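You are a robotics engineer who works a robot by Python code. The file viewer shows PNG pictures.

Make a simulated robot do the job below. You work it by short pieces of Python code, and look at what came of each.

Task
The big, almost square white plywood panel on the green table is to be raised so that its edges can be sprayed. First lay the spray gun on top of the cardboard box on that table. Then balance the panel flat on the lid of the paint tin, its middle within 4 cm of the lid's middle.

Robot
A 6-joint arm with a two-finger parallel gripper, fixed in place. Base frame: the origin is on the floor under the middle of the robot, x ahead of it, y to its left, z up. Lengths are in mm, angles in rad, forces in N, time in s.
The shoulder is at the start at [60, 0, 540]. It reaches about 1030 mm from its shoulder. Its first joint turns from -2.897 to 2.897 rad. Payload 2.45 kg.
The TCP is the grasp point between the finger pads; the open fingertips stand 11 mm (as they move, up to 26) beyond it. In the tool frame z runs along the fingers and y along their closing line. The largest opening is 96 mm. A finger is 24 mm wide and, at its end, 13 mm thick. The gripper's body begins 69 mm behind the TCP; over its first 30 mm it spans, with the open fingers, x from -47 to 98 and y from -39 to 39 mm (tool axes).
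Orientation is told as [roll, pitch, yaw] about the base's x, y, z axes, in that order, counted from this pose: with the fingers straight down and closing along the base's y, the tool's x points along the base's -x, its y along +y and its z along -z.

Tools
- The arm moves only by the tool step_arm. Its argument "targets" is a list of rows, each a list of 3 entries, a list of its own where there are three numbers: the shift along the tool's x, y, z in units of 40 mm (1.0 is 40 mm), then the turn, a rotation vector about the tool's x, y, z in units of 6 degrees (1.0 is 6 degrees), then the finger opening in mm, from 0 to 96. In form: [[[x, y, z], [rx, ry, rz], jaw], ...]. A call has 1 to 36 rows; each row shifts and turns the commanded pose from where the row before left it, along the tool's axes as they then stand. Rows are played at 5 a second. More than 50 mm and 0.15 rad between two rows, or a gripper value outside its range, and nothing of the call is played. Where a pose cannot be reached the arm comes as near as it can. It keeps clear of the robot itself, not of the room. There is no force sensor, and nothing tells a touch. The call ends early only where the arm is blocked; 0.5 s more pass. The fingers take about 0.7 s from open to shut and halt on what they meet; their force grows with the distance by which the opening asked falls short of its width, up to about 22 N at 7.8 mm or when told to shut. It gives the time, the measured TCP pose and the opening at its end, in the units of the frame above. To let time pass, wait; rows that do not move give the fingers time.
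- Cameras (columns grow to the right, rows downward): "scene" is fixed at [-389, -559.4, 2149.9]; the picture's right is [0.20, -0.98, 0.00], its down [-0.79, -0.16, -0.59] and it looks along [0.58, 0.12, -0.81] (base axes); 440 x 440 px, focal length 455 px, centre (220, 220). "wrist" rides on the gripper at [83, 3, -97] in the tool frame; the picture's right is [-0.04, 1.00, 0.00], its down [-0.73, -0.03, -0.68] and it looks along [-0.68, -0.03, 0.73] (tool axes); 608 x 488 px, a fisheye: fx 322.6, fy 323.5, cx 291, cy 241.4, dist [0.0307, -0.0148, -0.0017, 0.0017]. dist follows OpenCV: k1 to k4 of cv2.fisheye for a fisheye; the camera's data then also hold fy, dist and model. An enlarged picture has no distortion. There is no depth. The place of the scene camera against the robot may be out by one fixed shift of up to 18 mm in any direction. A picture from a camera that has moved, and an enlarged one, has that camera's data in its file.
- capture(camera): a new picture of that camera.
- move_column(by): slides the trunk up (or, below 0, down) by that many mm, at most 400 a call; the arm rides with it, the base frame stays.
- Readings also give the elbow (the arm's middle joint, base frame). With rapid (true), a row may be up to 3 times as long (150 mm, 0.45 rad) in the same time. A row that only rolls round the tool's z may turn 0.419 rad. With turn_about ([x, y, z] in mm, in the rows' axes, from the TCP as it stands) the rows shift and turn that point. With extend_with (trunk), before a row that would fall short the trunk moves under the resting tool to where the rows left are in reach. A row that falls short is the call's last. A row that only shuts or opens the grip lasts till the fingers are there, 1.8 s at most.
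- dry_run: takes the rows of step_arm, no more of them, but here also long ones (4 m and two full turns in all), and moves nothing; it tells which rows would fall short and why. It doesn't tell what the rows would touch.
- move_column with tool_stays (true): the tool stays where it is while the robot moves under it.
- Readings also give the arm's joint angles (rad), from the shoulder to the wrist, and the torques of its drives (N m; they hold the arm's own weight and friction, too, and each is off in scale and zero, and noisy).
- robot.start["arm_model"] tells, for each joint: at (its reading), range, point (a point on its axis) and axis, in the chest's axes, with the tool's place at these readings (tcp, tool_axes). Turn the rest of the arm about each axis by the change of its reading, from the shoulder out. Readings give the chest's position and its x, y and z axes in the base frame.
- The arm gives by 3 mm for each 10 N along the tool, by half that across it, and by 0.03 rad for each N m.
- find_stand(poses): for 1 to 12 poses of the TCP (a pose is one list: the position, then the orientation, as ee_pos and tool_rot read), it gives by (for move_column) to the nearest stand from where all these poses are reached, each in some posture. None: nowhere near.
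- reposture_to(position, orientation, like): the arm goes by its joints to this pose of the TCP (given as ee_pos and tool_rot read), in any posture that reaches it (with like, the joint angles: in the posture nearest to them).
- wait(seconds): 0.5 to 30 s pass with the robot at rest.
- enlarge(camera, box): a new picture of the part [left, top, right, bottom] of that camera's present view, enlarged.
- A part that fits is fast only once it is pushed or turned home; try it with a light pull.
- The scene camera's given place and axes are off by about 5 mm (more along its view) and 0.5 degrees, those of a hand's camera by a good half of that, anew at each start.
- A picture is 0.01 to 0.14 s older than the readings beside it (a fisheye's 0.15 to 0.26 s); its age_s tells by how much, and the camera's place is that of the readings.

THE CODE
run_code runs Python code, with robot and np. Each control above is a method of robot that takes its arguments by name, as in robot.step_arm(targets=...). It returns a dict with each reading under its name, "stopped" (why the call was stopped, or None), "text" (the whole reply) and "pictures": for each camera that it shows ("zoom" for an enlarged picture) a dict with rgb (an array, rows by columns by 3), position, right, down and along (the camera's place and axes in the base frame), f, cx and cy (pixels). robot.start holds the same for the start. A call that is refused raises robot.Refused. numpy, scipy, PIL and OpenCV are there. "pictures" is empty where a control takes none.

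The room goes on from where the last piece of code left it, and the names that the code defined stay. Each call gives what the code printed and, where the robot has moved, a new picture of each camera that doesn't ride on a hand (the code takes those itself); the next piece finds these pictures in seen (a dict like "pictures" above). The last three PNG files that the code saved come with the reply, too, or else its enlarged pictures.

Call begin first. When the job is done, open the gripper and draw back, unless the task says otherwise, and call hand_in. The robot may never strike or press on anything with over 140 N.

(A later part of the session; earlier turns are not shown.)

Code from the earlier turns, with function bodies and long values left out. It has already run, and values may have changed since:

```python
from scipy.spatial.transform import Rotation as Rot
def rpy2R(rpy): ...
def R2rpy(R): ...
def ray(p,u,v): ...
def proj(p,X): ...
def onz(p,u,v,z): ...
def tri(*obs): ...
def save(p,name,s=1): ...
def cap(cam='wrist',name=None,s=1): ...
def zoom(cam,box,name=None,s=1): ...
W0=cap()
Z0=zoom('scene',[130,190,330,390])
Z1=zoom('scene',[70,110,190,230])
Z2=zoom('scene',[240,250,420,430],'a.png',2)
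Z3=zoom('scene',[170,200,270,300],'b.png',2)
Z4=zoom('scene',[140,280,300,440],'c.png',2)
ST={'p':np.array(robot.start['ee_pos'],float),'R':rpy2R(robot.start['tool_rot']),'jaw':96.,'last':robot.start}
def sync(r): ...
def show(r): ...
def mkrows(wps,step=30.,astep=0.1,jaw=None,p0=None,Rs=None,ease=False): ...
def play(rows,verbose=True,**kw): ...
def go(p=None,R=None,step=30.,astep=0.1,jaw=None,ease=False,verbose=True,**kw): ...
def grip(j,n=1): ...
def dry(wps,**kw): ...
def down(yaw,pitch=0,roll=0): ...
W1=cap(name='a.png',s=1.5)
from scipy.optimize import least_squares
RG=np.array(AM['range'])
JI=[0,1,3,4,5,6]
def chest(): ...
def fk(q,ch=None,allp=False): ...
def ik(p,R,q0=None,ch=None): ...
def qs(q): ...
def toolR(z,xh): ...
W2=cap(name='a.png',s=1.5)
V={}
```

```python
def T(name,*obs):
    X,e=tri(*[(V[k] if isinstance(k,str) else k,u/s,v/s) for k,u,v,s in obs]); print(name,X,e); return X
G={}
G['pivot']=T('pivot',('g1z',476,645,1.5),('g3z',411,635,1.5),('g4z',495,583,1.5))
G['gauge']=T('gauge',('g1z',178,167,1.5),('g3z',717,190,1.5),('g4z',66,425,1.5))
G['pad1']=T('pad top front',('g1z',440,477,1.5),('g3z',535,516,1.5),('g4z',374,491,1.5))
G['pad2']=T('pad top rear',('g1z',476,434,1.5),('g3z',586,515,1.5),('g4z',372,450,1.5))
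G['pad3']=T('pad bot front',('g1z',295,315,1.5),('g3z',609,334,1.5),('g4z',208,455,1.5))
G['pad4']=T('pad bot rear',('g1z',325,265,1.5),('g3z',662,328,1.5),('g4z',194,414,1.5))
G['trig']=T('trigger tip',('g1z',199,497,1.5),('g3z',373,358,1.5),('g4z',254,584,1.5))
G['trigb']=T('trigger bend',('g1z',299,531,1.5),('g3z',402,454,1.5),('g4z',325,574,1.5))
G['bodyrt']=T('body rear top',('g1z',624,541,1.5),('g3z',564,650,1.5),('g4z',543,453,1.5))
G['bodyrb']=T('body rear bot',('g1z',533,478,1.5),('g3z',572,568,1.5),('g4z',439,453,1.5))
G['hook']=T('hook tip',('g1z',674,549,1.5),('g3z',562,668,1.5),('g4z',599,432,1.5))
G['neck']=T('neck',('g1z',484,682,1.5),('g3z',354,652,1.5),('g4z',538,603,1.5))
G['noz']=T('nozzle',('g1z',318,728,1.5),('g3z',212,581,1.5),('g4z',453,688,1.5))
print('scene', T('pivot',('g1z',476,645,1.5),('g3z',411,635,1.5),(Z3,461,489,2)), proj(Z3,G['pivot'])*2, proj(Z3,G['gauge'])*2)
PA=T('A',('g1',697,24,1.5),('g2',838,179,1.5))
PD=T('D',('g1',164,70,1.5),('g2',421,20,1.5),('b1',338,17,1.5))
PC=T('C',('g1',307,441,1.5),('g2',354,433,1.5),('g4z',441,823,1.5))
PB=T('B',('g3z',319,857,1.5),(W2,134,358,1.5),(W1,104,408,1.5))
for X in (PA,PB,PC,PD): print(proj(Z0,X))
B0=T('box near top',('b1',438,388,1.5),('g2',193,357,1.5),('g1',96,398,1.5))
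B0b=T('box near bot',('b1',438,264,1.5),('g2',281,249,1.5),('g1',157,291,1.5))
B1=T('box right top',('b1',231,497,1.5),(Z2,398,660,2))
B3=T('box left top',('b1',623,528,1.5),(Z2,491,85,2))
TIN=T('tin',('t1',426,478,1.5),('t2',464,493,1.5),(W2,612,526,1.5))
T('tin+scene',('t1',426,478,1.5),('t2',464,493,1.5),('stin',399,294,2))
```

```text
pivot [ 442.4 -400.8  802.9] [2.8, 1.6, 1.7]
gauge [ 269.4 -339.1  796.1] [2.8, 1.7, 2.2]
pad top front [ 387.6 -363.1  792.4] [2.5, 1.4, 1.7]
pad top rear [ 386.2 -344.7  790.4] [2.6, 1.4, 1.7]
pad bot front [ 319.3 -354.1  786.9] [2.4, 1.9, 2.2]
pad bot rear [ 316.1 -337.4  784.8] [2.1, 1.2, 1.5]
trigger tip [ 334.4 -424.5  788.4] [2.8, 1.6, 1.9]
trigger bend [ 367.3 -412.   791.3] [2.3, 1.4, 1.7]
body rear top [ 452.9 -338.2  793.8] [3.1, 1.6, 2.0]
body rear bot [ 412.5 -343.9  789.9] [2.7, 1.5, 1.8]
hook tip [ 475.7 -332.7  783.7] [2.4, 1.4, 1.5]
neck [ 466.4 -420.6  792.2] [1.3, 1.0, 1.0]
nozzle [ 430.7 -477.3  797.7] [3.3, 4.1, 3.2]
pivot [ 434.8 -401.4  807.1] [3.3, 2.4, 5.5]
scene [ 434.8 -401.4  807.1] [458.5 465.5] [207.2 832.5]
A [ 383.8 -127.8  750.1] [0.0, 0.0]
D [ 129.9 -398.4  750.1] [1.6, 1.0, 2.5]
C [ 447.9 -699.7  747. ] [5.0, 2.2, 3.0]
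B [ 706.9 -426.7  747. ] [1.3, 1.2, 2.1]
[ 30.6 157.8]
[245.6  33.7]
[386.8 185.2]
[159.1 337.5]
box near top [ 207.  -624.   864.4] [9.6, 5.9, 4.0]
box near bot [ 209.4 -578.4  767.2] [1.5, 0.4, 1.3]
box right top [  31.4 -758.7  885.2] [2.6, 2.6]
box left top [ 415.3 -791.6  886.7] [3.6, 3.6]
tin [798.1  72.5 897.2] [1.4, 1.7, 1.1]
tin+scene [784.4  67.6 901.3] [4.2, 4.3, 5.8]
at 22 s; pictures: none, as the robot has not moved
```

```python
print(V['g1z']['along']*1000,V['g1']['along']*1000,V['g1z']['f'],V['g1z']['cx'],V['g1z']['cy'])
V.update(W0=W0,W1=W1,W2=W2,Z0=Z0,Z1=Z1,Z2=Z2,Z3=Z3,Z4=Z4)
OBS={
'pivot':[('g1z',476,645,1.5),('g3z',411,635,1.5),('g4z',495,583,1.5),('Z3',461,489,2)],
'gauge':[('g1z',178,167,1.5),('g3z',717,190,1.5),('g4z',66,425,1.5),('Z3',211,856,2)],
'p1':[('g1z',440,477,1.5),('g3z',535,516,1.5),('g4z',374,491,1.5),('Z3',341,604,2)],
'p2':[('g1z',476,434,1.5),('g3z',586,515,1.5),('g4z',372,450,1.5),('Z3',295,601,2)],
'p3':[('g1z',295,315,1.5),('g3z',609,334,1.5),('g4z',208,455,1.5),('Z3',280,762,2)],
'p4':[('g1z',325,265,1.5),('g3z',662,328,1.5),('g4z',194,414,1.5),('Z3',237,759,2)],
'trig':[('g1z',199,497,1.5),('g3z',373,358,1.5),('g4z',254,584,1.5),('Z3',468,757,2)],
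'trigb':[('g1z',299,531,1.5),('g3z',402,454,1.5),('g4z',325,574,1.5),('Z3',452,672,2)],
'bodyrt':[('g1z',624,541,1.5),('g3z',564,650,1.5),('g4z',543,453,1.5)],
'bodyrb':[('g1z',533,478,1.5),('g3z',572,568,1.5),('g4z',439,453,1.5)],
'hook':[('g1z',674,549,1.5),('g3z',562,668,1.5),('g4z',599,432,1.5)],
'neck':[('g1z',484,682,1.5),('g3z',354,652,1.5),('g4z',538,603,1.5)],
'A':[('g1',697,24,1.5),('g2',838,179,1.5),('Z0',31.5,163,1)],
'D':[('g1',164,70,1.5),('g2',421,20,1.5),('b1',338,17,1.5),('Z4',344,365,2)],
'C':[('g1',307,441,1.5),('g2',354,433,1.5),('g4z',441,823,1.5),('Z2',324,130,2)],
'B':[('g3z',319,857,1.5),('W2',134,358,1.5),('W1',104,408,1.5),('Z3',636,69,2)],
'bx0':[('b1',438,388,1.5),('g1',96,398,1.5),('Z2',129,318,2)],
'bx0b':[('b1',438,264,1.5),('g2',281,249,1.5),('g1',157,291,1.5),('Z2',113,400,2)],
'bx1':[('b1',231,497,1.5),('Z2',398,660,2)],
'bx3':[('b1',623,528,1.5),('Z2',491,85,2)],
'tin':[('t1',426,478,1.5),('t2',464,493,1.5),('W2',612,526,1.5),('stin',399,294,2)],
'n1':[('b1',152,146,1.5),('Z4',443,651,2)],
'n2':[('g1',133,17,1.5),('Z4',288,430,2)],
}
CAL={'w':np.zeros(6),'s':np.zeros(6)}
BASE={'g1z':'g1','g3z':'g3','g4z':'g4'}
def isscene(p): return p['position'][2]>2000
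def corr(p,c=None,base=None):
    c=CAL['s' if isscene(p) else 'w'] if c is None else c
    b=p if base is None else base
    B=np.c_[b['right'],b['down'],b['along']]
    dR=Rot.from_rotvec(B@c[3:]).as_matrix(); q=dict(p)
    q['position']=p['position']+B@c[:3]
    for k in('right','down','along'): q[k]=dR@p[k]
    return q
def bundle():
    names=list(OBS); X0=np.array([tri(*[(V[k],u/s,v/s) for k,u,v,s in OBS[n]])[0] for n in names])
    poses=sorted({BASE.get(k,k) for n in names for k,*_ in OBS[n] if not isscene(V[k])})
    def f(x):
        cw,cs=x[:6],x[6:12]; X=x[12:12+3*len(names)].reshape(-1,3); N=x[12+3*len(names):].reshape(-1,6)
        C={}
        res=[cw[:3]/3,cw[3:]/0.005,cs[:3]/12,cs[3:]/0.009,(N[:,:3]/0.6).ravel(),(N[:,3:]/0.003).ravel()]
        for i,n in enumerate(names):
            for k,u,v,s in OBS[n]:
                if k not in C:
                    C[k]=corr(V[k],cs) if isscene(V[k]) else corr(V[k],cw+N[poses.index(BASE.get(k,k))],V[BASE.get(k,k)])
                res.append((proj(C[k],X[i])-np.array([u+.5,v+.5])/s+0.5)*s/2.0)
        return np.concatenate(res)
    s=least_squares(f,np.r_[np.zeros(12),X0.ravel(),np.zeros(6*len(poses))],loss='soft_l1',x_scale='jac')
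    CAL['w']=s.x[:6];CAL['s']=s.x[6:12]
    print('cost',s.cost,len(s.fun)); print(CAL['w'][:3],CAL['w'][3:]*1000,CAL['s'][:3],CAL['s'][3:]*1000)
    return dict(zip(names,s.x[12:12+3*len(names)].reshape(-1,3)))
P=bundle()
for k,v in P.items(): print(k,v)
```

```text
[ 477.4 -533.2 -698.4] [ 477.4 -533.2 -698.4] 697.2 250.6 468.4
cost 16.181621547140484 222
[-0.4 -0.7 -0.4] [-2.4 -0.2 -1.4] [ 3.7 -5.7 -4.6] [ 2.5 -2.7  1. ]
pivot [ 442.1 -401.1  803.6]
gauge [ 269.2 -339.6  796.6]
p1 [ 387.5 -363.6  792.8]
p2 [ 386.1 -345.3  790.8]
p3 [ 318.8 -354.6  787. ]
p4 [ 316.2 -338.   785.2]
trig [ 334.1 -425.1  789. ]
trigb [ 367.1 -412.3  791.8]
bodyrt [ 452.7 -338.6  794.2]
bodyrb [ 412.3 -344.3  790.3]
hook [ 475.6 -333.   784.1]
neck [ 466.2 -421.1  792.7]
A [ 385.9 -125.5  746.9]
D [ 129.6 -398.4  748.3]
C [ 448.2 -700.3  747.9]
B [ 707.6 -428.3  747.1]
bx0 [ 209.8 -581.3  891.4]
bx0b [ 209.7 -580.7  763.6]
bx1 [  35.2 -756.3  889.1]
bx3 [ 420.1 -791.6  888.1]
tin [797.1  71.4 897.9]
n1 [ -17.3 -485.9  753.1]
n2 [  86.  -375.3  748.7]
at 22 s; pictures: none, as the robot has not moved
```

```python
def tiltR(az,tilt,camtop=True):
    h=np.array([np.cos(az),np.sin(az),0]); z=h*np.sin(tilt)+np.array([0,0,-np.cos(tilt)])
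    return toolR(z,h if camtop else -h)
def multi(p,R,ch=None,n=14,tol=1.0):
    out=[];rng=np.random.default_rng(0)
    for i in range(n):
        q0=rng.uniform(RG[:,0],RG[:,1]); q0[0]=-np.arctan2(p[1],p[0]-60)+rng.normal()*0.5;q0[1]=rng.uniform(-1,1); q0[0]=np.clip(q0[0],-2.8,2.8)
        q,e=ik(np.array(p,float),R,q0,ch)
        if e<tol and not any(np.abs(q-o).max()<0.05 for o in out): out.append(q)
    return out
rad=np.radians
for tilt in (25,30,35,40):
    print('tilt',tilt)
    for n,p,az in (('pick',[385,-354,779],-7),('lift',[385,-354,950],-7),('over',[165,-711,950],-45),('place',[165,-711,910],-45),('over2',[160,-725,950],-35)):
        print('  ',n,[qs(q) for q in multi(p,tiltR(rad(az),rad(tilt)),n=8)])
```

```text
tilt 25
   pick ['[0.97 -0.02 0.00 1.83 0.37 1.06 2.15]', '[0.97 -0.02 0.00 1.83 -2.77 -1.06 -0.99]']
   lift ['[0.97 0.02 0.00 1.34 0.32 1.49 2.31]', '[0.97 0.02 0.00 1.34 -2.82 -1.49 -0.83]']
   over []
   place []
   over2 []
tilt 30
   pick ['[1.01 -0.05 0.00 1.88 0.47 1.01 2.06]', '[1.01 -0.05 0.00 1.88 -2.67 -1.01 -1.08]']
   lift ['[1.01 -0.02 0.00 1.40 0.40 1.42 2.26]', '[1.01 -0.02 0.00 1.40 -2.74 -1.42 -0.88]']
   over []
   place ['[1.53 0.71 0.00 0.44 0.35 1.60 2.48]', '[1.53 0.71 0.00 0.44 -2.80 -1.60 -0.66]']
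   over2 []
tilt 35
   pick ['[1.04 -0.06 0.00 1.93 0.59 0.96 1.96]', '[1.04 -0.06 0.00 1.93 -2.55 -0.96 -1.18]']
   lift ['[1.04 -0.05 0.00 1.47 0.49 1.35 2.21]', '[1.04 -0.05 0.00 1.47 -2.66 -1.35 -0.93]']
   over []
   place ['[1.55 0.60 0.00 0.66 0.41 1.42 2.42]', '[1.55 0.60 0.00 0.66 -2.73 -1.42 -0.73]']
   over2 []
tilt 40
   pick ['[1.07 -0.08 0.00 1.98 0.71 0.93 1.85]', '[1.07 -0.08 0.00 1.98 -2.43 -0.93 -1.29]']
   lift ['[1.07 -0.08 0.00 1.53 0.57 1.29 2.15]', '[1.07 -0.08 0.00 1.53 -2.57 -1.29 -1.00]']
   over ['[1.56 0.61 0.00 0.55 0.47 1.45 2.43]', '[1.56 0.61 0.00 0.55 -2.67 -1.45 -0.71]']
   place ['[1.56 0.53 0.00 0.81 0.49 1.30 2.35]', '[1.56 0.53 0.00 0.81 -2.65 -1.30 -0.79]']
   over2 []
at 22 s; pictures: none, as the robot has not moved
```

```python
def flatR(az,side=1,pitch=0):
    z=np.array([np.cos(az)*np.cos(pitch),np.sin(az)*np.cos(pitch),np.sin(pitch)]); x=side*np.array([-np.sin(az),np.cos(az),0])
    return toolR(z,x)
mid=(P['A']+P['D'])/2; cen=(P['A']+P['B']+P['C']+P['D'])/4
u=(P['B']+P['C'])/2-mid; azp=np.arctan2(u[1],u[0]); print(mid,cen,np.degrees(azp),np.linalg.norm(u))
un=np.array([np.cos(azp),np.sin(azp),0])
for cz in (465,540,615):
  for side in (1,-1):
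    for d in (-40,30):
        p=mid+un*d; p[2]=744
        print(cz,side,d,[qs(q) for q in multi(p,flatR(azp,side),ch=np.array([0,0,cz]),n=10)])
```

```text
[ 257.8 -262.   747.6] [ 417.9 -413.1  747.6] -43.35759688485404 440.36050577713144
465 1 -40 []
465 1 30 ['[1.15 -0.70 0.00 2.54 2.15 0.47 -0.63]', '[1.15 -0.70 0.00 2.54 -0.99 -0.47 2.51]']
465 -1 -40 []
465 -1 30 ['[1.15 -0.70 0.00 2.54 -0.99 -0.47 -0.63]', '[1.15 -0.70 0.00 2.54 2.15 0.47 2.51]']
540 1 -40 []
540 1 30 []
540 -1 -40 []
540 -1 30 []
615 1 -40 []
615 1 30 []
615 -1 -40 []
615 -1 30 []
at 22 s; pictures: none, as the robot has not moved
```

```python
def unit(v): v=np.array(v,float); return v/np.linalg.norm(v)
gx=unit((P['p1']+P['p2'])-(P['p3']+P['p4']))
pts=np.array([P['neck'],P['hook'],(P['p1']+P['p2'])/2-[0,0,12],(P['p3']+P['p4'])/2-[0,0,12]])
gn=np.linalg.svd(pts-pts.mean(0))[2][2]; gn*=np.sign(gn[2]); gn=unit(gn-gx*(gn@gx)); gy=np.cross(gn,gx)
print(gx*100,gy*100,gn*100)
t=rad(37); RG_=toolR(gx*np.sin(t)-gn*np.cos(t),gx)
hc=(P['p1']+P['p2'])/2-gn*12.5-gx*4
PG=hc-RG_[:,2]*5
print('handle c',hc,'PG',PG)
pre=PG-RG_[:,2]*110
def chk(wps,q0=None,ch=None,p0=None,R0_=None,step=25,pr=True):
    q=np.array(ST['last']['joint angles'] if q0 is None else q0,float); p=ST['p'].copy() if p0 is None else np.array(p0,float); R=ST['R'].copy() if R0_ is None else R0_
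    worst=0
    for pt,Rt in wps:
        pt=np.array(pt,float); rv=Rot.from_matrix(R.T@Rt).as_rotvec(); n=int(max(1,np.linalg.norm(pt-p)/step,np.linalg.norm(rv)/0.12)); mj=0;me=0
        for i in range(1,n+1):
            qn,e=ik(p+(pt-p)*i/n,R@Rot.from_rotvec(rv*i/n).as_matrix(),q,ch); mj=max(mj,np.abs(qn-q).max()); q=qn; me=max(me,e)
        if pr: print(pt,qs(q),'err %.1f maxdq %.2f'%(me,mj))
        p,R=pt,Rt; worst=max(worst,me)
    return q,worst
chk([([330,-320,950],RG_),(pre,RG_),(PG,RG_)])
go([330,-320,950],RG_,jaw=50)
go(pre,RG_)
V['pg']=cap(name='a.png',s=1.5)
zoom('scene',[140,200,260,320],'b.png',2)
```

```text
[ 99.  -11.7   8.1] [12.4 98.8 -9.6] [-6.9 10.5 99.2]
handle c [ 383.7 -355.3  779. ] PG [ 380.4 -354.5  782.8]
[ 330. -320.  950.] [1.16 -0.25 0.00 1.70 0.60 1.26 2.01] err 0.0 maxdq 0.09
[ 308.9 -337.6  864.6] [1.24 -0.25 0.00 1.92 0.68 1.13 1.80] err 0.0 maxdq 0.08
[ 380.4 -354.5  782.8] [1.07 -0.12 0.00 2.02 0.72 0.85 1.78] err 0.0 maxdq 0.07
t 25.7 pos [329.4, -319.0, 949.4] rot [0.126, 0.73, 3.095] open 50.2 stopped None
   q [1.159, -0.255, 0.0, 1.705, 0.6, 1.251, 2.016] tau [-0.62, -4.31, 0.73, -11.86, 0.65, -0.5, -0.07] elbow [33.3, 60.8, 1029.7] trunk [-150.0, 0.0]
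t 26.7 pos [308.1, -337.6, 864.5] rot [0.131, 0.723, 3.099] open 50.2 stopped None
   q [1.237, -0.255, 0.0, 1.925, 0.674, 1.124, 1.805] tau [-0.76, -4.89, 0.89, -12.81, 0.74, -0.3, -0.08] elbow [38.8, 61.8, 1024.7] trunk [-150.0, 0.0]
at 27 s; pictures: scene, a.png, b.png
```

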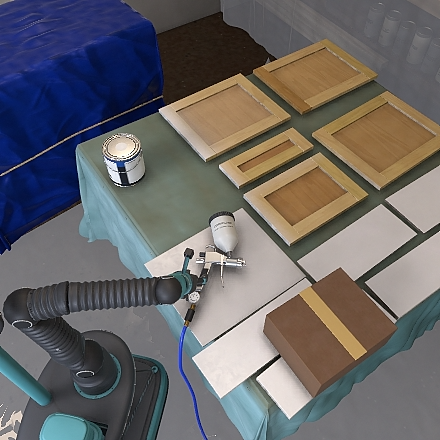

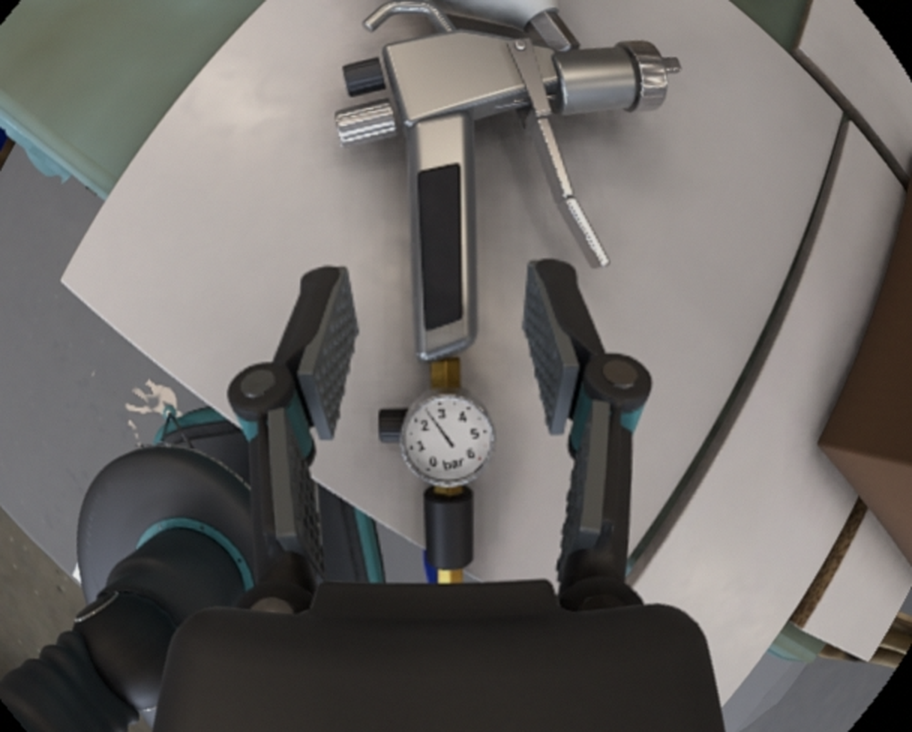

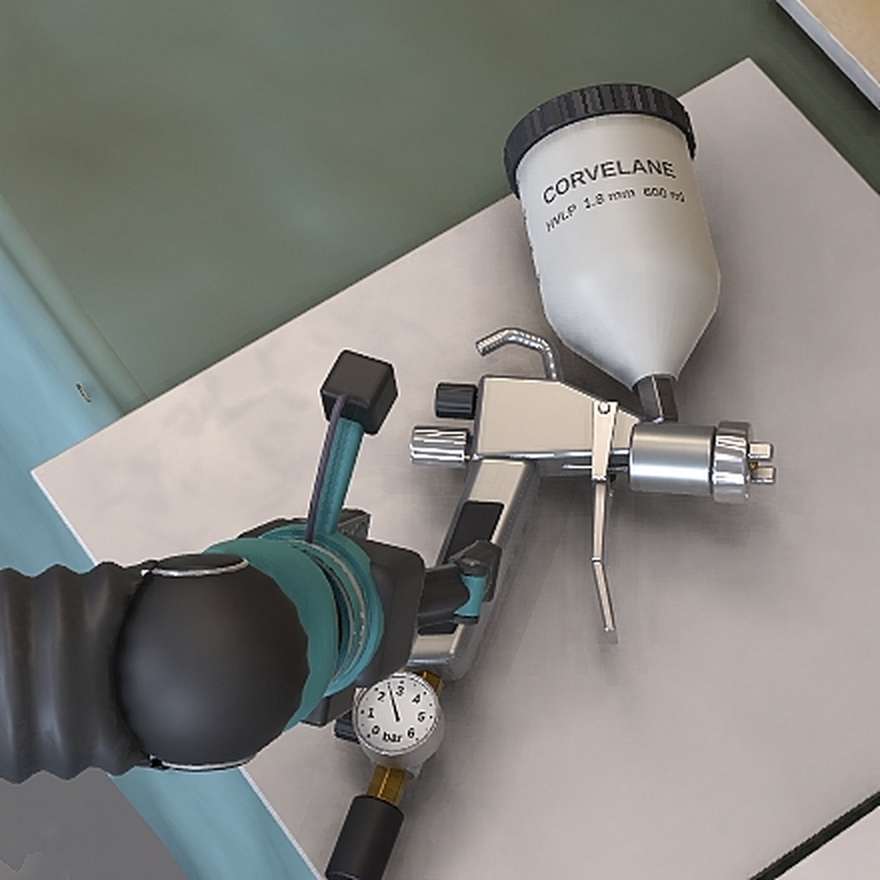

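```python
def C(p): return corr(p)
def onplane(p,u,v,p0,n):
    o,d=ray(p,u,v); return o+d*((np.array(p0)-o)@n)/(d@n)
def totool(X): return ST['R'].T@(np.array(X)-ST['p'])
w=C(V['pg'])
for uv in [(347,268),(358,330),(314,372),(333,437)]:
    print('L',totool(onplane(w,uv[0]/1.5,uv[1]/1.5,ST['p']-ST['R'][:,1]*25,ST['R'][:,1])))
for uv in [(528,265),(523,325),(562,365),(552,432)]:
    print('R',totool(onplane(w,uv[0]/1.5,uv[1]/1.5,ST['p']+ST['R'][:,1]*25,ST['R'][:,1])))
for n in ('p1','p2','p3','p4','pivot','gauge'): print(n,proj(w,P[n])*1.5)
for n,uv in dict(hl=(408,165),hr=(475,165),knob=(345,147),knob2=(397,137)).items(): 
    X=onplane(w,uv[0]/1.5,uv[1]/1.5,hc,gn); print(n,X,RG_.T@(X-PG))
go(PG-RG_[:,2]*45,RG_,step=20)
V['pg2']=cap(name='a.png',s=1.5)
```

```text
L [ 17.5 -25.   11. ]
L [ -4.  -25.   11.1]
L [ 20.3 -25.  -31.7]
L [  0.1 -25.  -32. ]
R [11.8 25.  19. ]
R [-9.6 25.  18.3]
R [ 16.6  25.  -27.7]
R [ -2.3  25.  -30.1]
p1 [458.8 158.2]
p2 [417.9 167.6]
p3 [462.5 315.1]
p4 [425.2 327.2]
pivot [520.6  40.1]
gauge [448.1 437.8]
hl [ 392.9 -342.1  778.3] [  6.  -14.3   9.5]
hr [ 387.9 -372.7  781.2] [ 5.  16.9  8.8]
knob [ 407.8 -313.9  776.3] [ 15.  -44.1  16.3]
knob2 [ 407.8 -338.9  779. ] [ 17.5 -19.1  18.2]
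t 28.0 pos [352.4, -346.8, 816.7] rot [0.131, 0.722, 3.111] open 50.2 stopped None
   q [1.129, -0.182, 0.0, 1.986, 0.693, 0.956, 1.794] tau [0.85, -6.38, 0.92, -12.33, 0.75, -0.31, -0.13] elbow [43.0, 33.9, 1033.8] trunk [-150.0, 0.0]
at 28 s; pictures: scene, a.png
```

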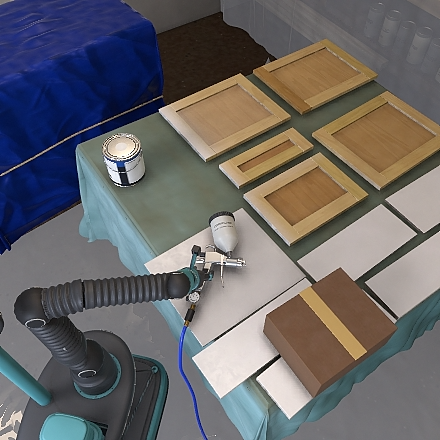

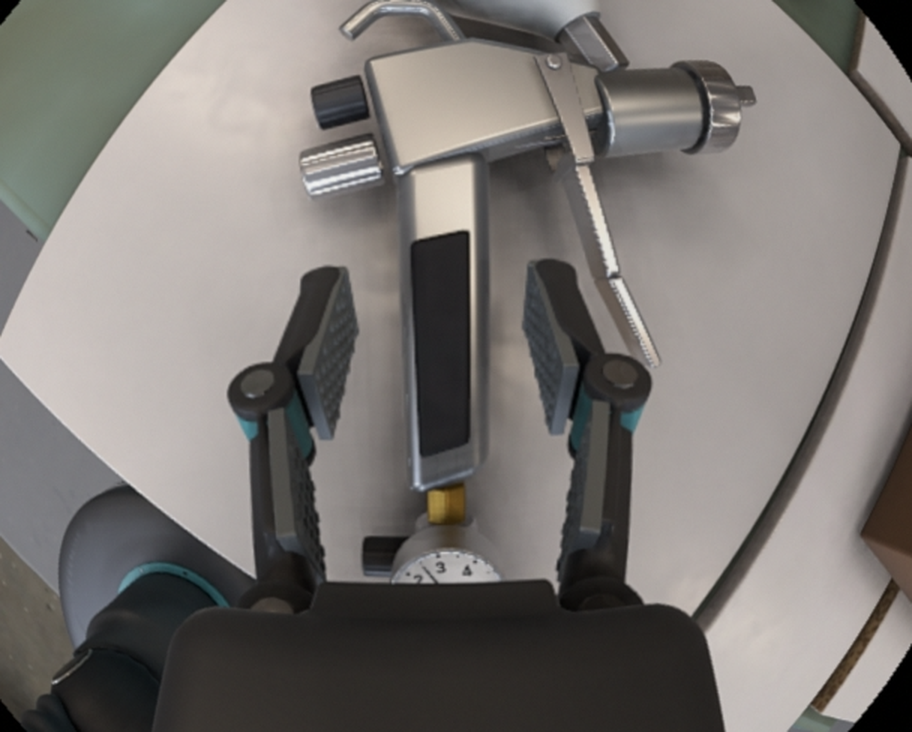

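```python
PG2=PG-gx*2+RG_[:,1]*1.2
go(PG2,RG_,step=12)
V['pg3']=cap(name='a.png',s=1.5)
zoom('scene',[170,230,250,310],'b.png',2)
print(totool(PG2))
```

```text
t 29.3 pos [377.3, -355.4, 782.6] rot [0.119, 0.718, 3.093] open 50.2 stopped None
   q [1.075, -0.119, 0.0, 2.016, 0.719, 0.855, 1.784] tau [-0.26, -7.27, 0.75, -11.68, 0.67, -0.32, -0.15] elbow [55.8, 7.2, 1029.8] trunk [-150.0, 0.0]
[ 0.8 -0.   0.6]
at 29 s; pictures: scene, a.png, b.png
```

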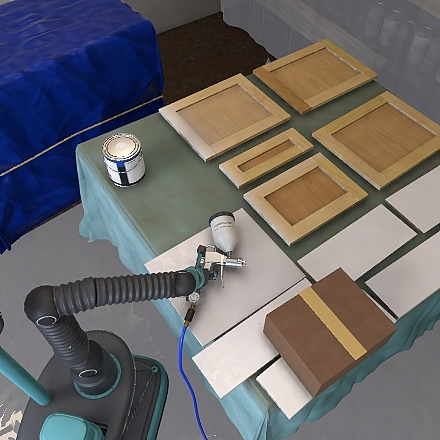

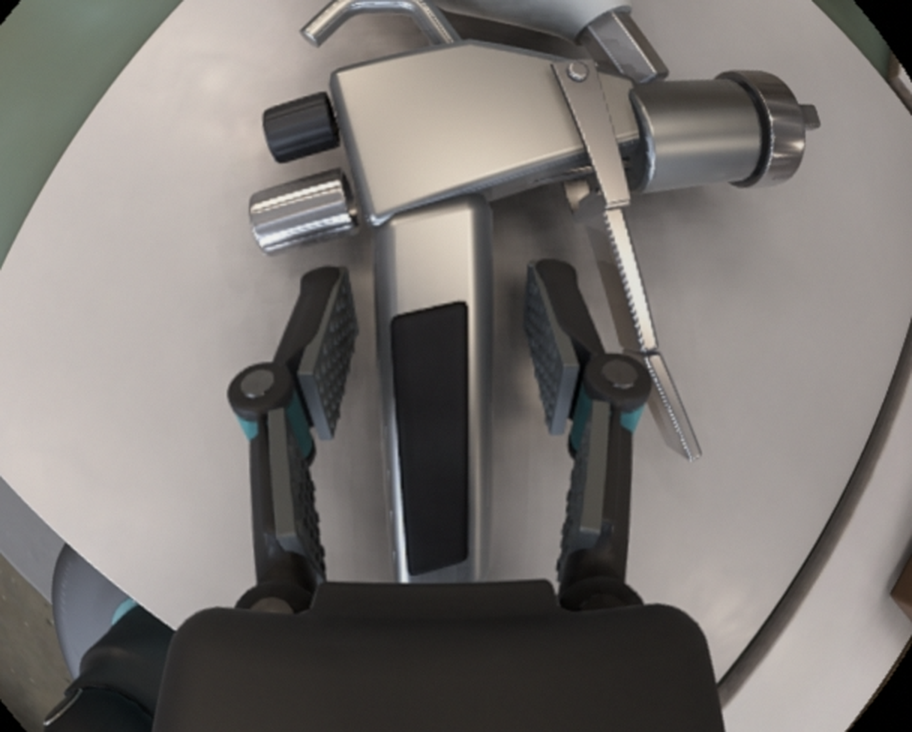

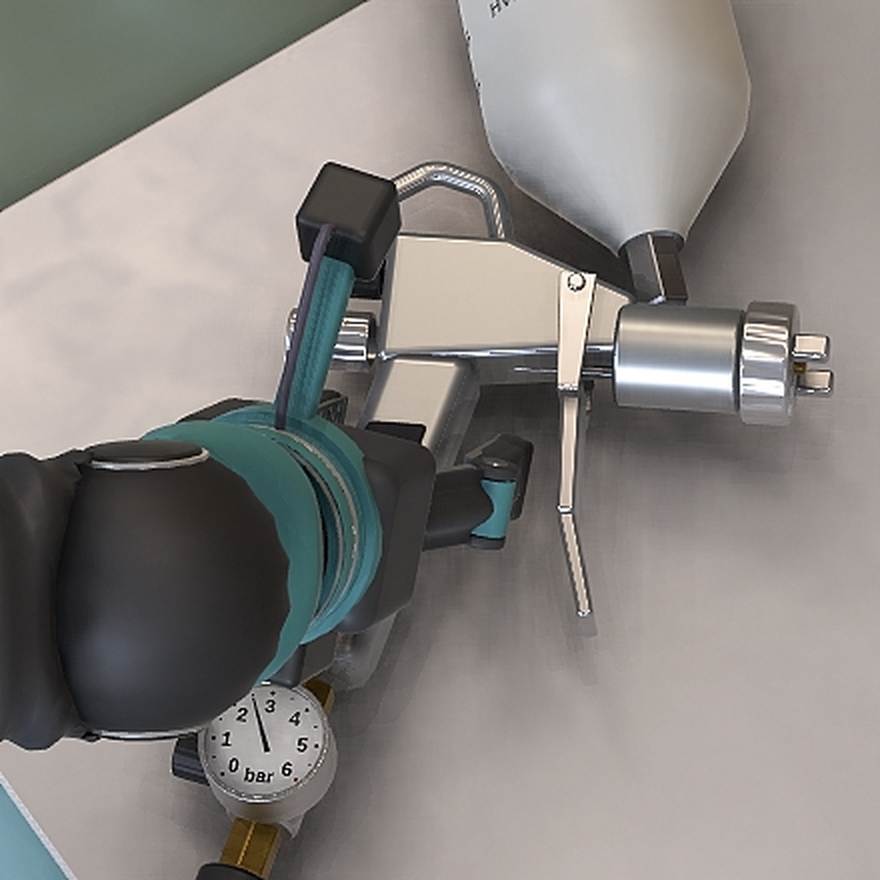

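```python
grip(36); grip(0); r=robot.wait(seconds=0.6); sync(r); show(r)
V['c0']=cap(name='a.png',s=1.5); TG0=(ST['p'].copy(),ST['R'].copy())
go(ST['p']+[0,0,22],RG_,step=6)
V['c1']=cap(name='b.png',s=1.5)
zoom('scene',[150,190,290,330],'c.png',2)
```

```text
t 30.1 pos [377.4, -355.6, 782.3] rot [0.119, 0.718, 3.093] open 36.4 stopped None
   q [1.075, -0.119, 0.0, 2.016, 0.719, 0.853, 1.782] tau [0.22, -7.58, 0.64, -12.6, 0.59, -0.23, -0.09] elbow [56.4, 8.7, 1033.2] trunk [-150.0, 0.0]
t 30.7 pos [377.4, -355.3, 782.2] rot [0.118, 0.719, 3.093] open 31.0 stopped None
   q [1.075, -0.119, 0.0, 2.016, 0.719, 0.855, 1.782] tau [0.66, -7.25, 0.84, -12.97, 0.68, -0.41, -0.09] elbow [56.4, 8.7, 1033.2] trunk [-150.0, 0.0]
t 31.3 pos [377.4, -355.3, 782.2] rot [0.118, 0.719, 3.093] open 31.0 stopped None
   q [1.075, -0.119, 0.0, 2.016, 0.719, 0.855, 1.782] tau [0.61, -7.6, 0.83, -12.64, 0.66, -0.48, -0.12] elbow [56.4, 8.7, 1033.2] trunk [-150.0, 0.0]
t 32.5 pos [377.0, -356.0, 803.8] rot [0.131, 0.719, 3.098] open 35.2 stopped None
   q [1.075, -0.134, 0.0, 1.974, 0.689, 0.89, 1.826] tau [-0.66, -7.27, 0.97, -12.16, 0.66, -0.24, -0.17] elbow [52.0, 11.0, 1030.7] trunk [-150.0, 0.0]
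at 33 s; pictures: scene, a.png, b.png, c.png
```

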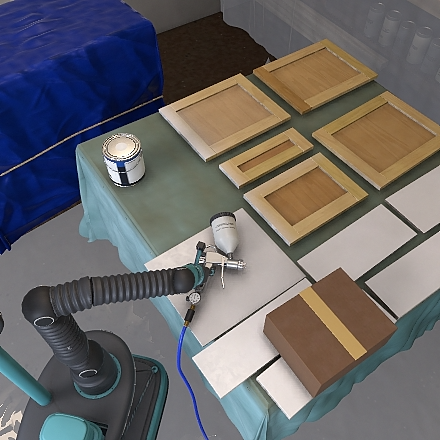

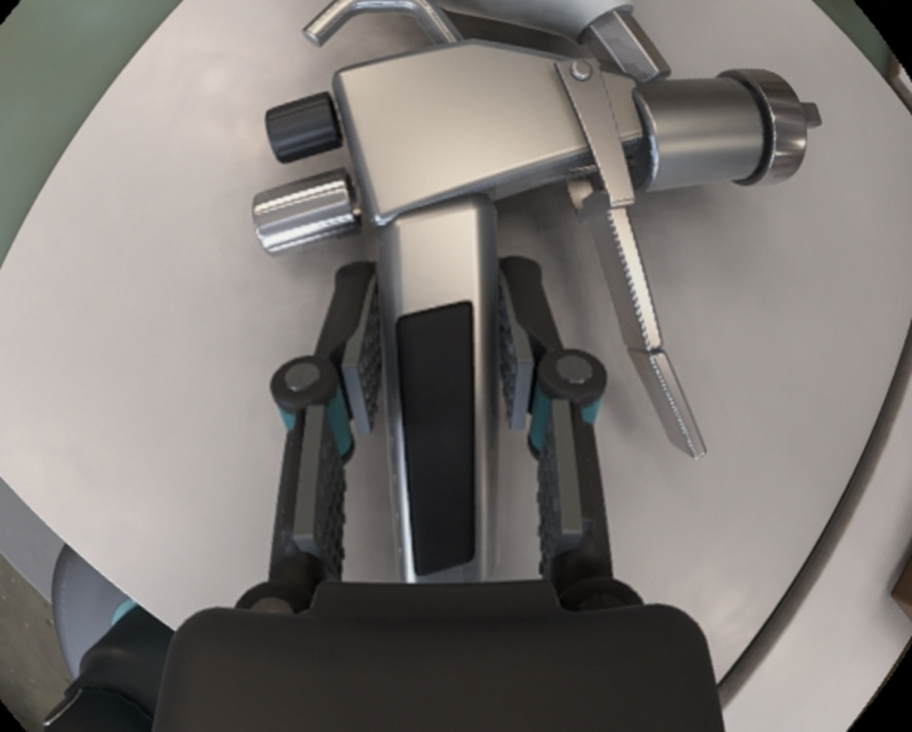

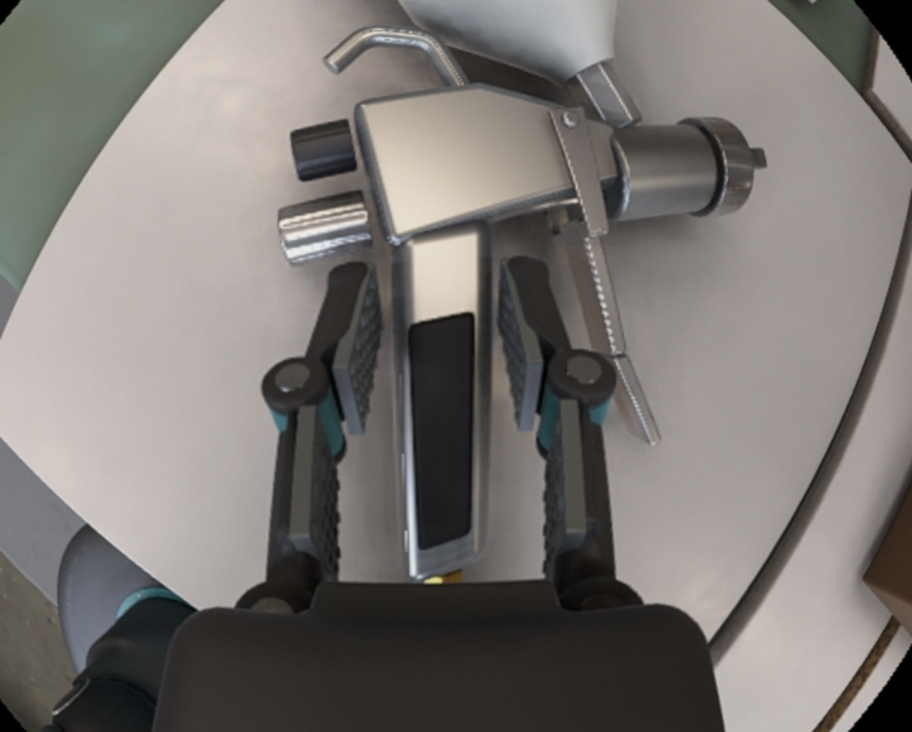

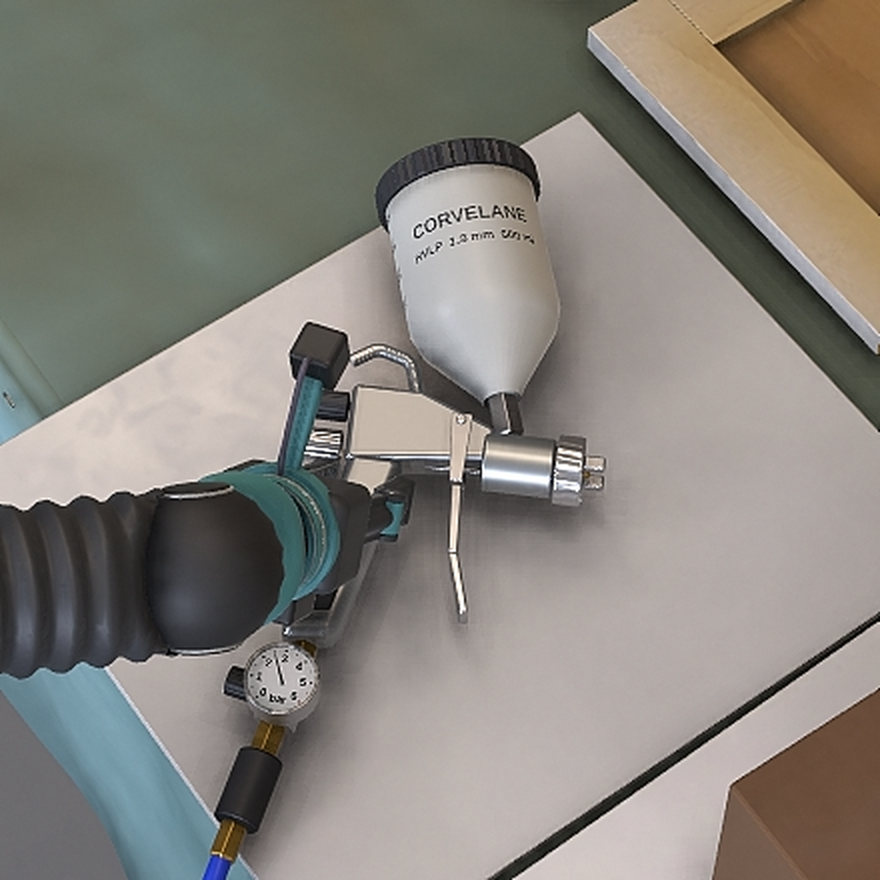

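```python
def pnp(obs,ref=None):
    # obs: list of (pic,name,u,v,s); returns rigid motion of the gun about hc
    def f(x):
        R=Rot.from_rotvec(x[3:]).as_matrix()
        return np.concatenate([(proj(p,R@(P[n]-hc)+hc+x[:3])-(np.array([u+.5,v+.5])/s-0.5))*s for p,n,u,v,s in obs])
    s=least_squares(f,np.zeros(6) if ref is None else ref,x_scale=[1,1,1,.01,.01,.01]); 
    print('shift',s.x[:3],'rot deg (gx,gy,gn)',np.degrees(np.c_[gx,gy,gn].T@s.x[3:]),'rms',np.sqrt(np.mean(s.fun**2)).round(1)); return s.x
w=C(V['c0'])
pnp([(w,'pivot',581,70,1.5),(w,'p1',471,301,1.5),(w,'p2',397,317,1.5),(w,'p3',475,560,1.5),(w,'p4',417,576,1.5),(w,'trig',700,457,1.5),(w,'trigb',655,350,1.5),(w,'hook',312,37,1.5)])
w=C(V['c1']); zz=C(zoom('scene',[150,190,290,330]))
pnp([(w,'pivot',571,120,1.5),(w,'p1',473,312,1.5),(w,'p2',408,324,1.5),(w,'p3',471,540,1.5),(w,'p4',420,551,1.5),(w,'trig',656,443,1.5),(w,'trigb',618,355,1.5),(w,'hook',332,65,1.5),(zz,'gauge',280,676,2),(zz,'pivot',461,419,2)])
zoom('wrist',[190,130,410,350],'a.png',1.5)
```

```text
shift [ 0.2 -1.2  0.1] rot deg (gx,gy,gn) [ 0.4 -0.4  0.5] rms 1.0
shift [-1.9 -1.5  2.6] rot deg (gx,gy,gn) [ 8.   0.4 -0.9] rms 1.7
at 33 s; pictures: a.png
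```

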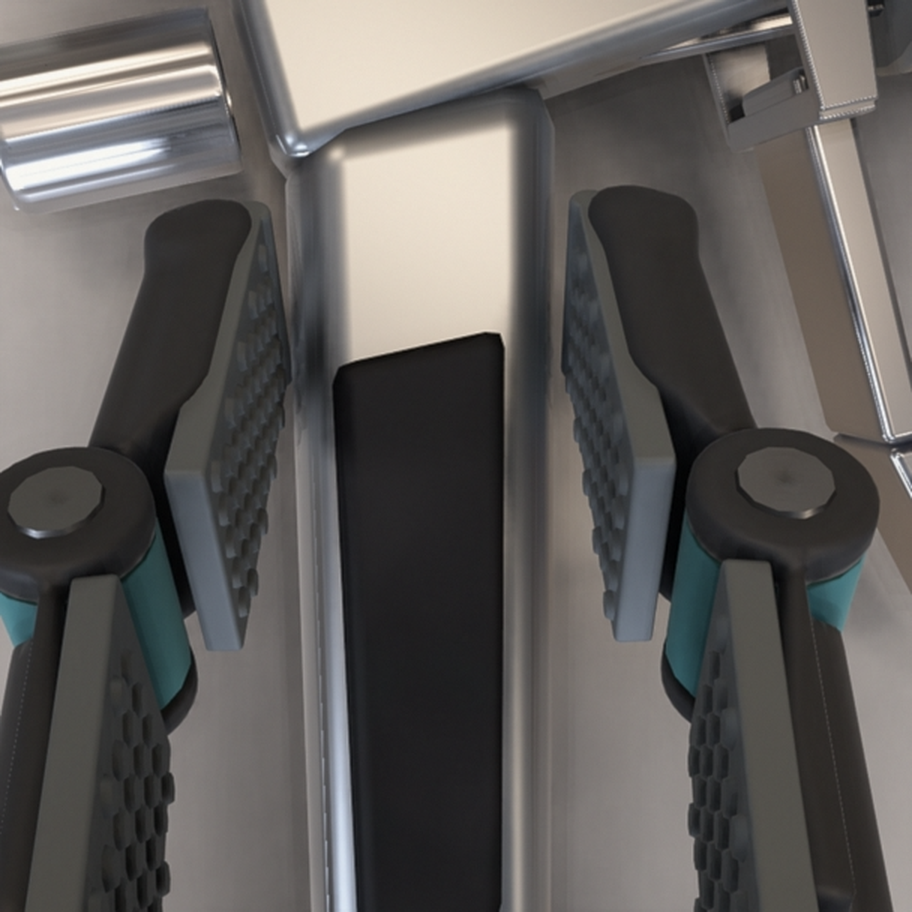

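```python
print(ST['jaw'], mkrows([(ST['p']+[0,0,5],None)]))
print(ST['last']['text'])
def taus(n=6):
    T_=[]
    for i in range(n):
        r=robot.wait(seconds=0.5); T_.append(r['joint torques'])
    sync(r); T_=np.array(T_); print('tau',' '.join('%.2f'%x for x in T_.mean(0)),'sd',' '.join('%.2f'%x for x in T_.std(0)),'open',r['opening'],r['ee_pos']); return T_.mean(0)
taus()
V['c2']=cap(name='a.png',s=1.5)
```

```text
0.0 [[[0.08232906708441558, 0.01228639844996647, -0.09325218027552204], [0.0, 0.0, 0.0], 0.0]]
t: 32.5
ee_pos: [377.0, -356.0, 803.8]
tool_rot: [0.131, 0.719, 3.098]
opening: 35.2
joint angles: [1.075, -0.134, 0.0, 1.974, 0.689, 0.89, 1.826]
joint torques: [-0.66, -7.27, 0.97, -12.16, 0.66, -0.24, -0.17]
elbow: [52.0, 11.0, 1030.7]
joints allow a turn about the tool's z of: [1.047, -4.712]
trunk travel left (down, up): [-150.0, 0.0]
chest position: [0.0, -0.4, 615.1]
chest axes: [[1.0, -0.0001, 0.0], [0.0001, 1.0, 0.0], [0.0, 0.0, 1.0]]
tau -0.02 -7.49 0.99 -12.98 0.58 -0.37 -0.19 sd 0.20 0.11 0.20 0.11 0.01 0.01 0.03 open 32.6 [376.9, -356.1, 803.5]
at 37 s; pictures: scene, a.png
```

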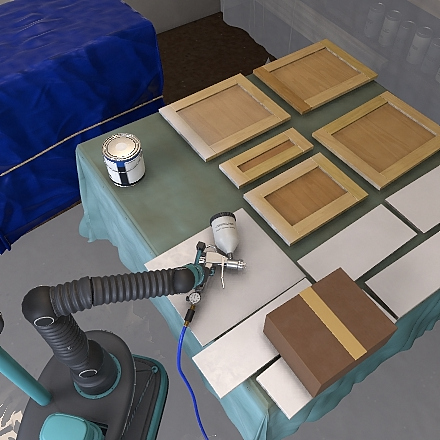

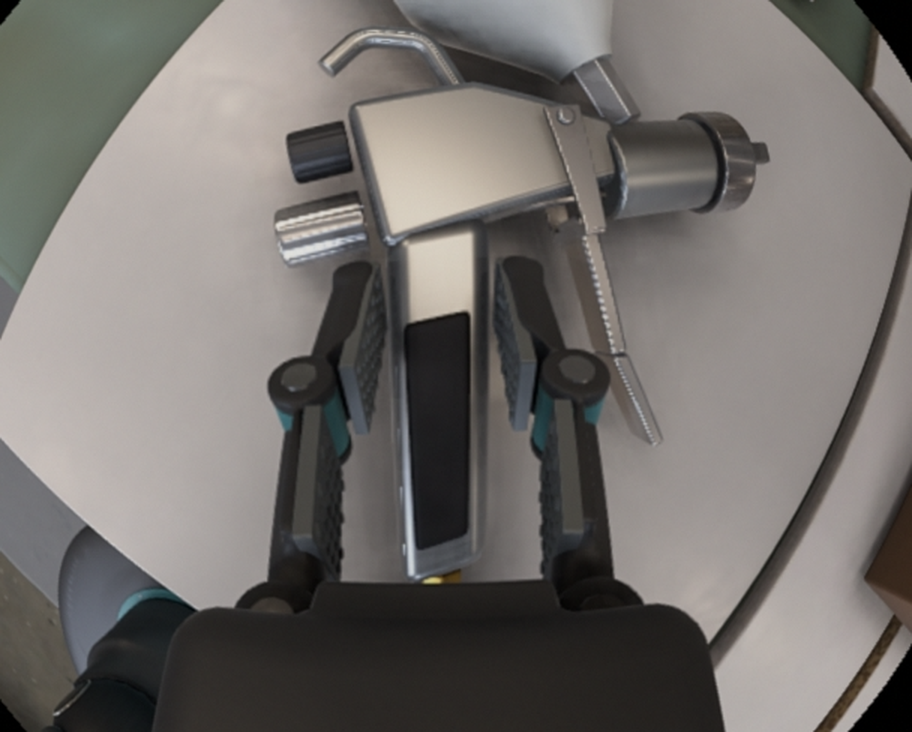

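```python
for n in (1,2,3):
    r=play([[[0,0,0],[0,0,0],0.0]]*n,verbose=False); print(n,r['t'],r['opening'],r['joint torques'])
p0=ST['p'].copy()
r=go(p0+[0,0,4],None,step=2)
taus(4)
V['c3']=cap(name='a.png',s=1.5)
```

```text
1 36.8 32.6 [-0.35, -7.6, 0.66, -13.06, 0.62, -0.37, -0.19]
2 37.3 32.6 [0.02, -7.63, 1.02, -12.56, 0.58, -0.35, -0.22]
3 38.0 32.6 [0.12, -7.63, 0.8, -12.78, 0.67, -0.37, -0.19]
t 38.9 pos [378.6, -355.7, 805.0] rot [0.128, 0.717, 3.101] open 30.9 stopped None
   q [1.075, -0.131, 0.0, 1.965, 0.684, 0.899, 1.829] tau [-0.4, -10.33, 0.83, -17.44, 1.58, -0.65, -0.19] elbow [53.4, 14.2, 1033.5] trunk [-150.0, 0.0]
tau -0.62 -10.97 0.82 -17.78 1.64 -0.72 -0.21 sd 0.06 0.06 0.13 0.27 0.05 0.02 0.03 open 30.9 [378.8, -355.7, 805.1]
at 41 s; pictures: scene, a.png
```

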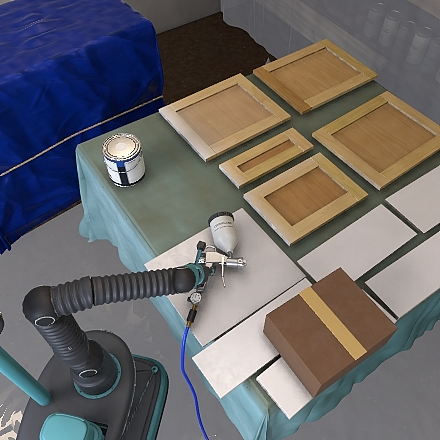

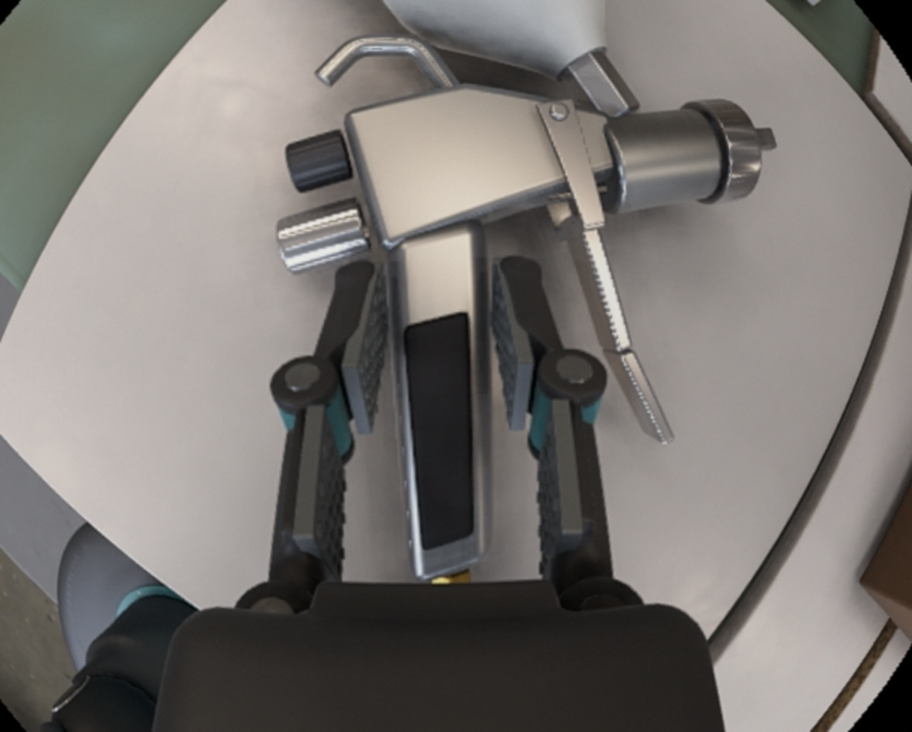

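```python
def jac(q):
    p,R=fk(q); J=[]
    for j in JI:
        qq=np.array(q,float); qq[j]+=1e-4; p2,R2=fk(qq)
        J.append(np.r_[(p2-p)/1e-4/1000,Rot.from_matrix(R2@R.T).as_rotvec()/1e-4])
    return np.array(J)
def load(dt,q):
    J=jac(q); sd=np.array([.5,.5,.5,.05,.05,.05])
    A=-J[:,[2,3,4]]/sd[:,None]; b=np.array(dt)[JI]/sd
    x=np.linalg.lstsq(A,b,rcond=None)[0]
    print('Fz %.1f Mx %.2f My %.2f'%tuple(x),'CoM offset',np.array([-x[2],x[1]])/x[0]*1000,'res',A@x-b); return x
load(np.array([-0.62,-10.97,0.82,-17.78,1.64,-0.72,-0.21])-np.array([0,-7.4,0.9,-12.5,0.66,-0.3,-0.13]),ST['last']['joint angles'])
go(p0+[0,0,-2],None,step=2); taus(2)
grip(50); r=robot.wait(seconds=0.8); sync(r); show(r)
V['c4']=cap(name='a.png',s=1.5)
V['c4s']=zoom('scene',[150,190,290,330],'c.png',2)
```

```text
Fz -9.6 Mx -0.06 My -0.13 CoM offset [-13.1   5.9] res [ 1.2 -1.6  1.5 -0.7 -1.3  2. ]
t 41.8 pos [375.7, -356.5, 804.4] rot [0.133, 0.727, 3.107] open 30.9 stopped None
   q [1.084, -0.133, 0.0, 1.976, 0.705, 0.895, 1.801] tau [1.28, -9.16, 0.67, -14.69, 0.51, -0.34, -0.04] elbow [54.3, 11.4, 1032.1] trunk [-150.0, 0.0]
tau 1.26 -8.41 0.97 -13.64 0.41 -0.42 -0.12 sd 0.42 0.00 0.15 0.04 0.07 0.05 0.03 open 30.9 [375.7, -356.5, 804.4]
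t 43.7 pos [375.1, -356.9, 804.8] rot [0.135, 0.727, 3.11] open 49.9 stopped None
   q [1.086, -0.134, 0.0, 1.977, 0.705, 0.897, 1.801] tau [0.46, -7.15, 0.7, -12.19, 0.76, -0.25, -0.12] elbow [52.7, 14.3, 1034.2] trunk [-150.0, 0.0]
t 44.5 pos [375.3, -356.6, 804.5] rot [0.135, 0.725, 3.111] open 49.9 stopped None
   q [1.086, -0.134, 0.0, 1.977, 0.705, 0.897, 1.801] tau [0.04, -7.73, 0.91, -12.72, 0.67, -0.27, -0.12] elbow [52.7, 14.3, 1034.2] trunk [-150.0, 0.0]
at 45 s; pictures: scene, a.png, c.png
```

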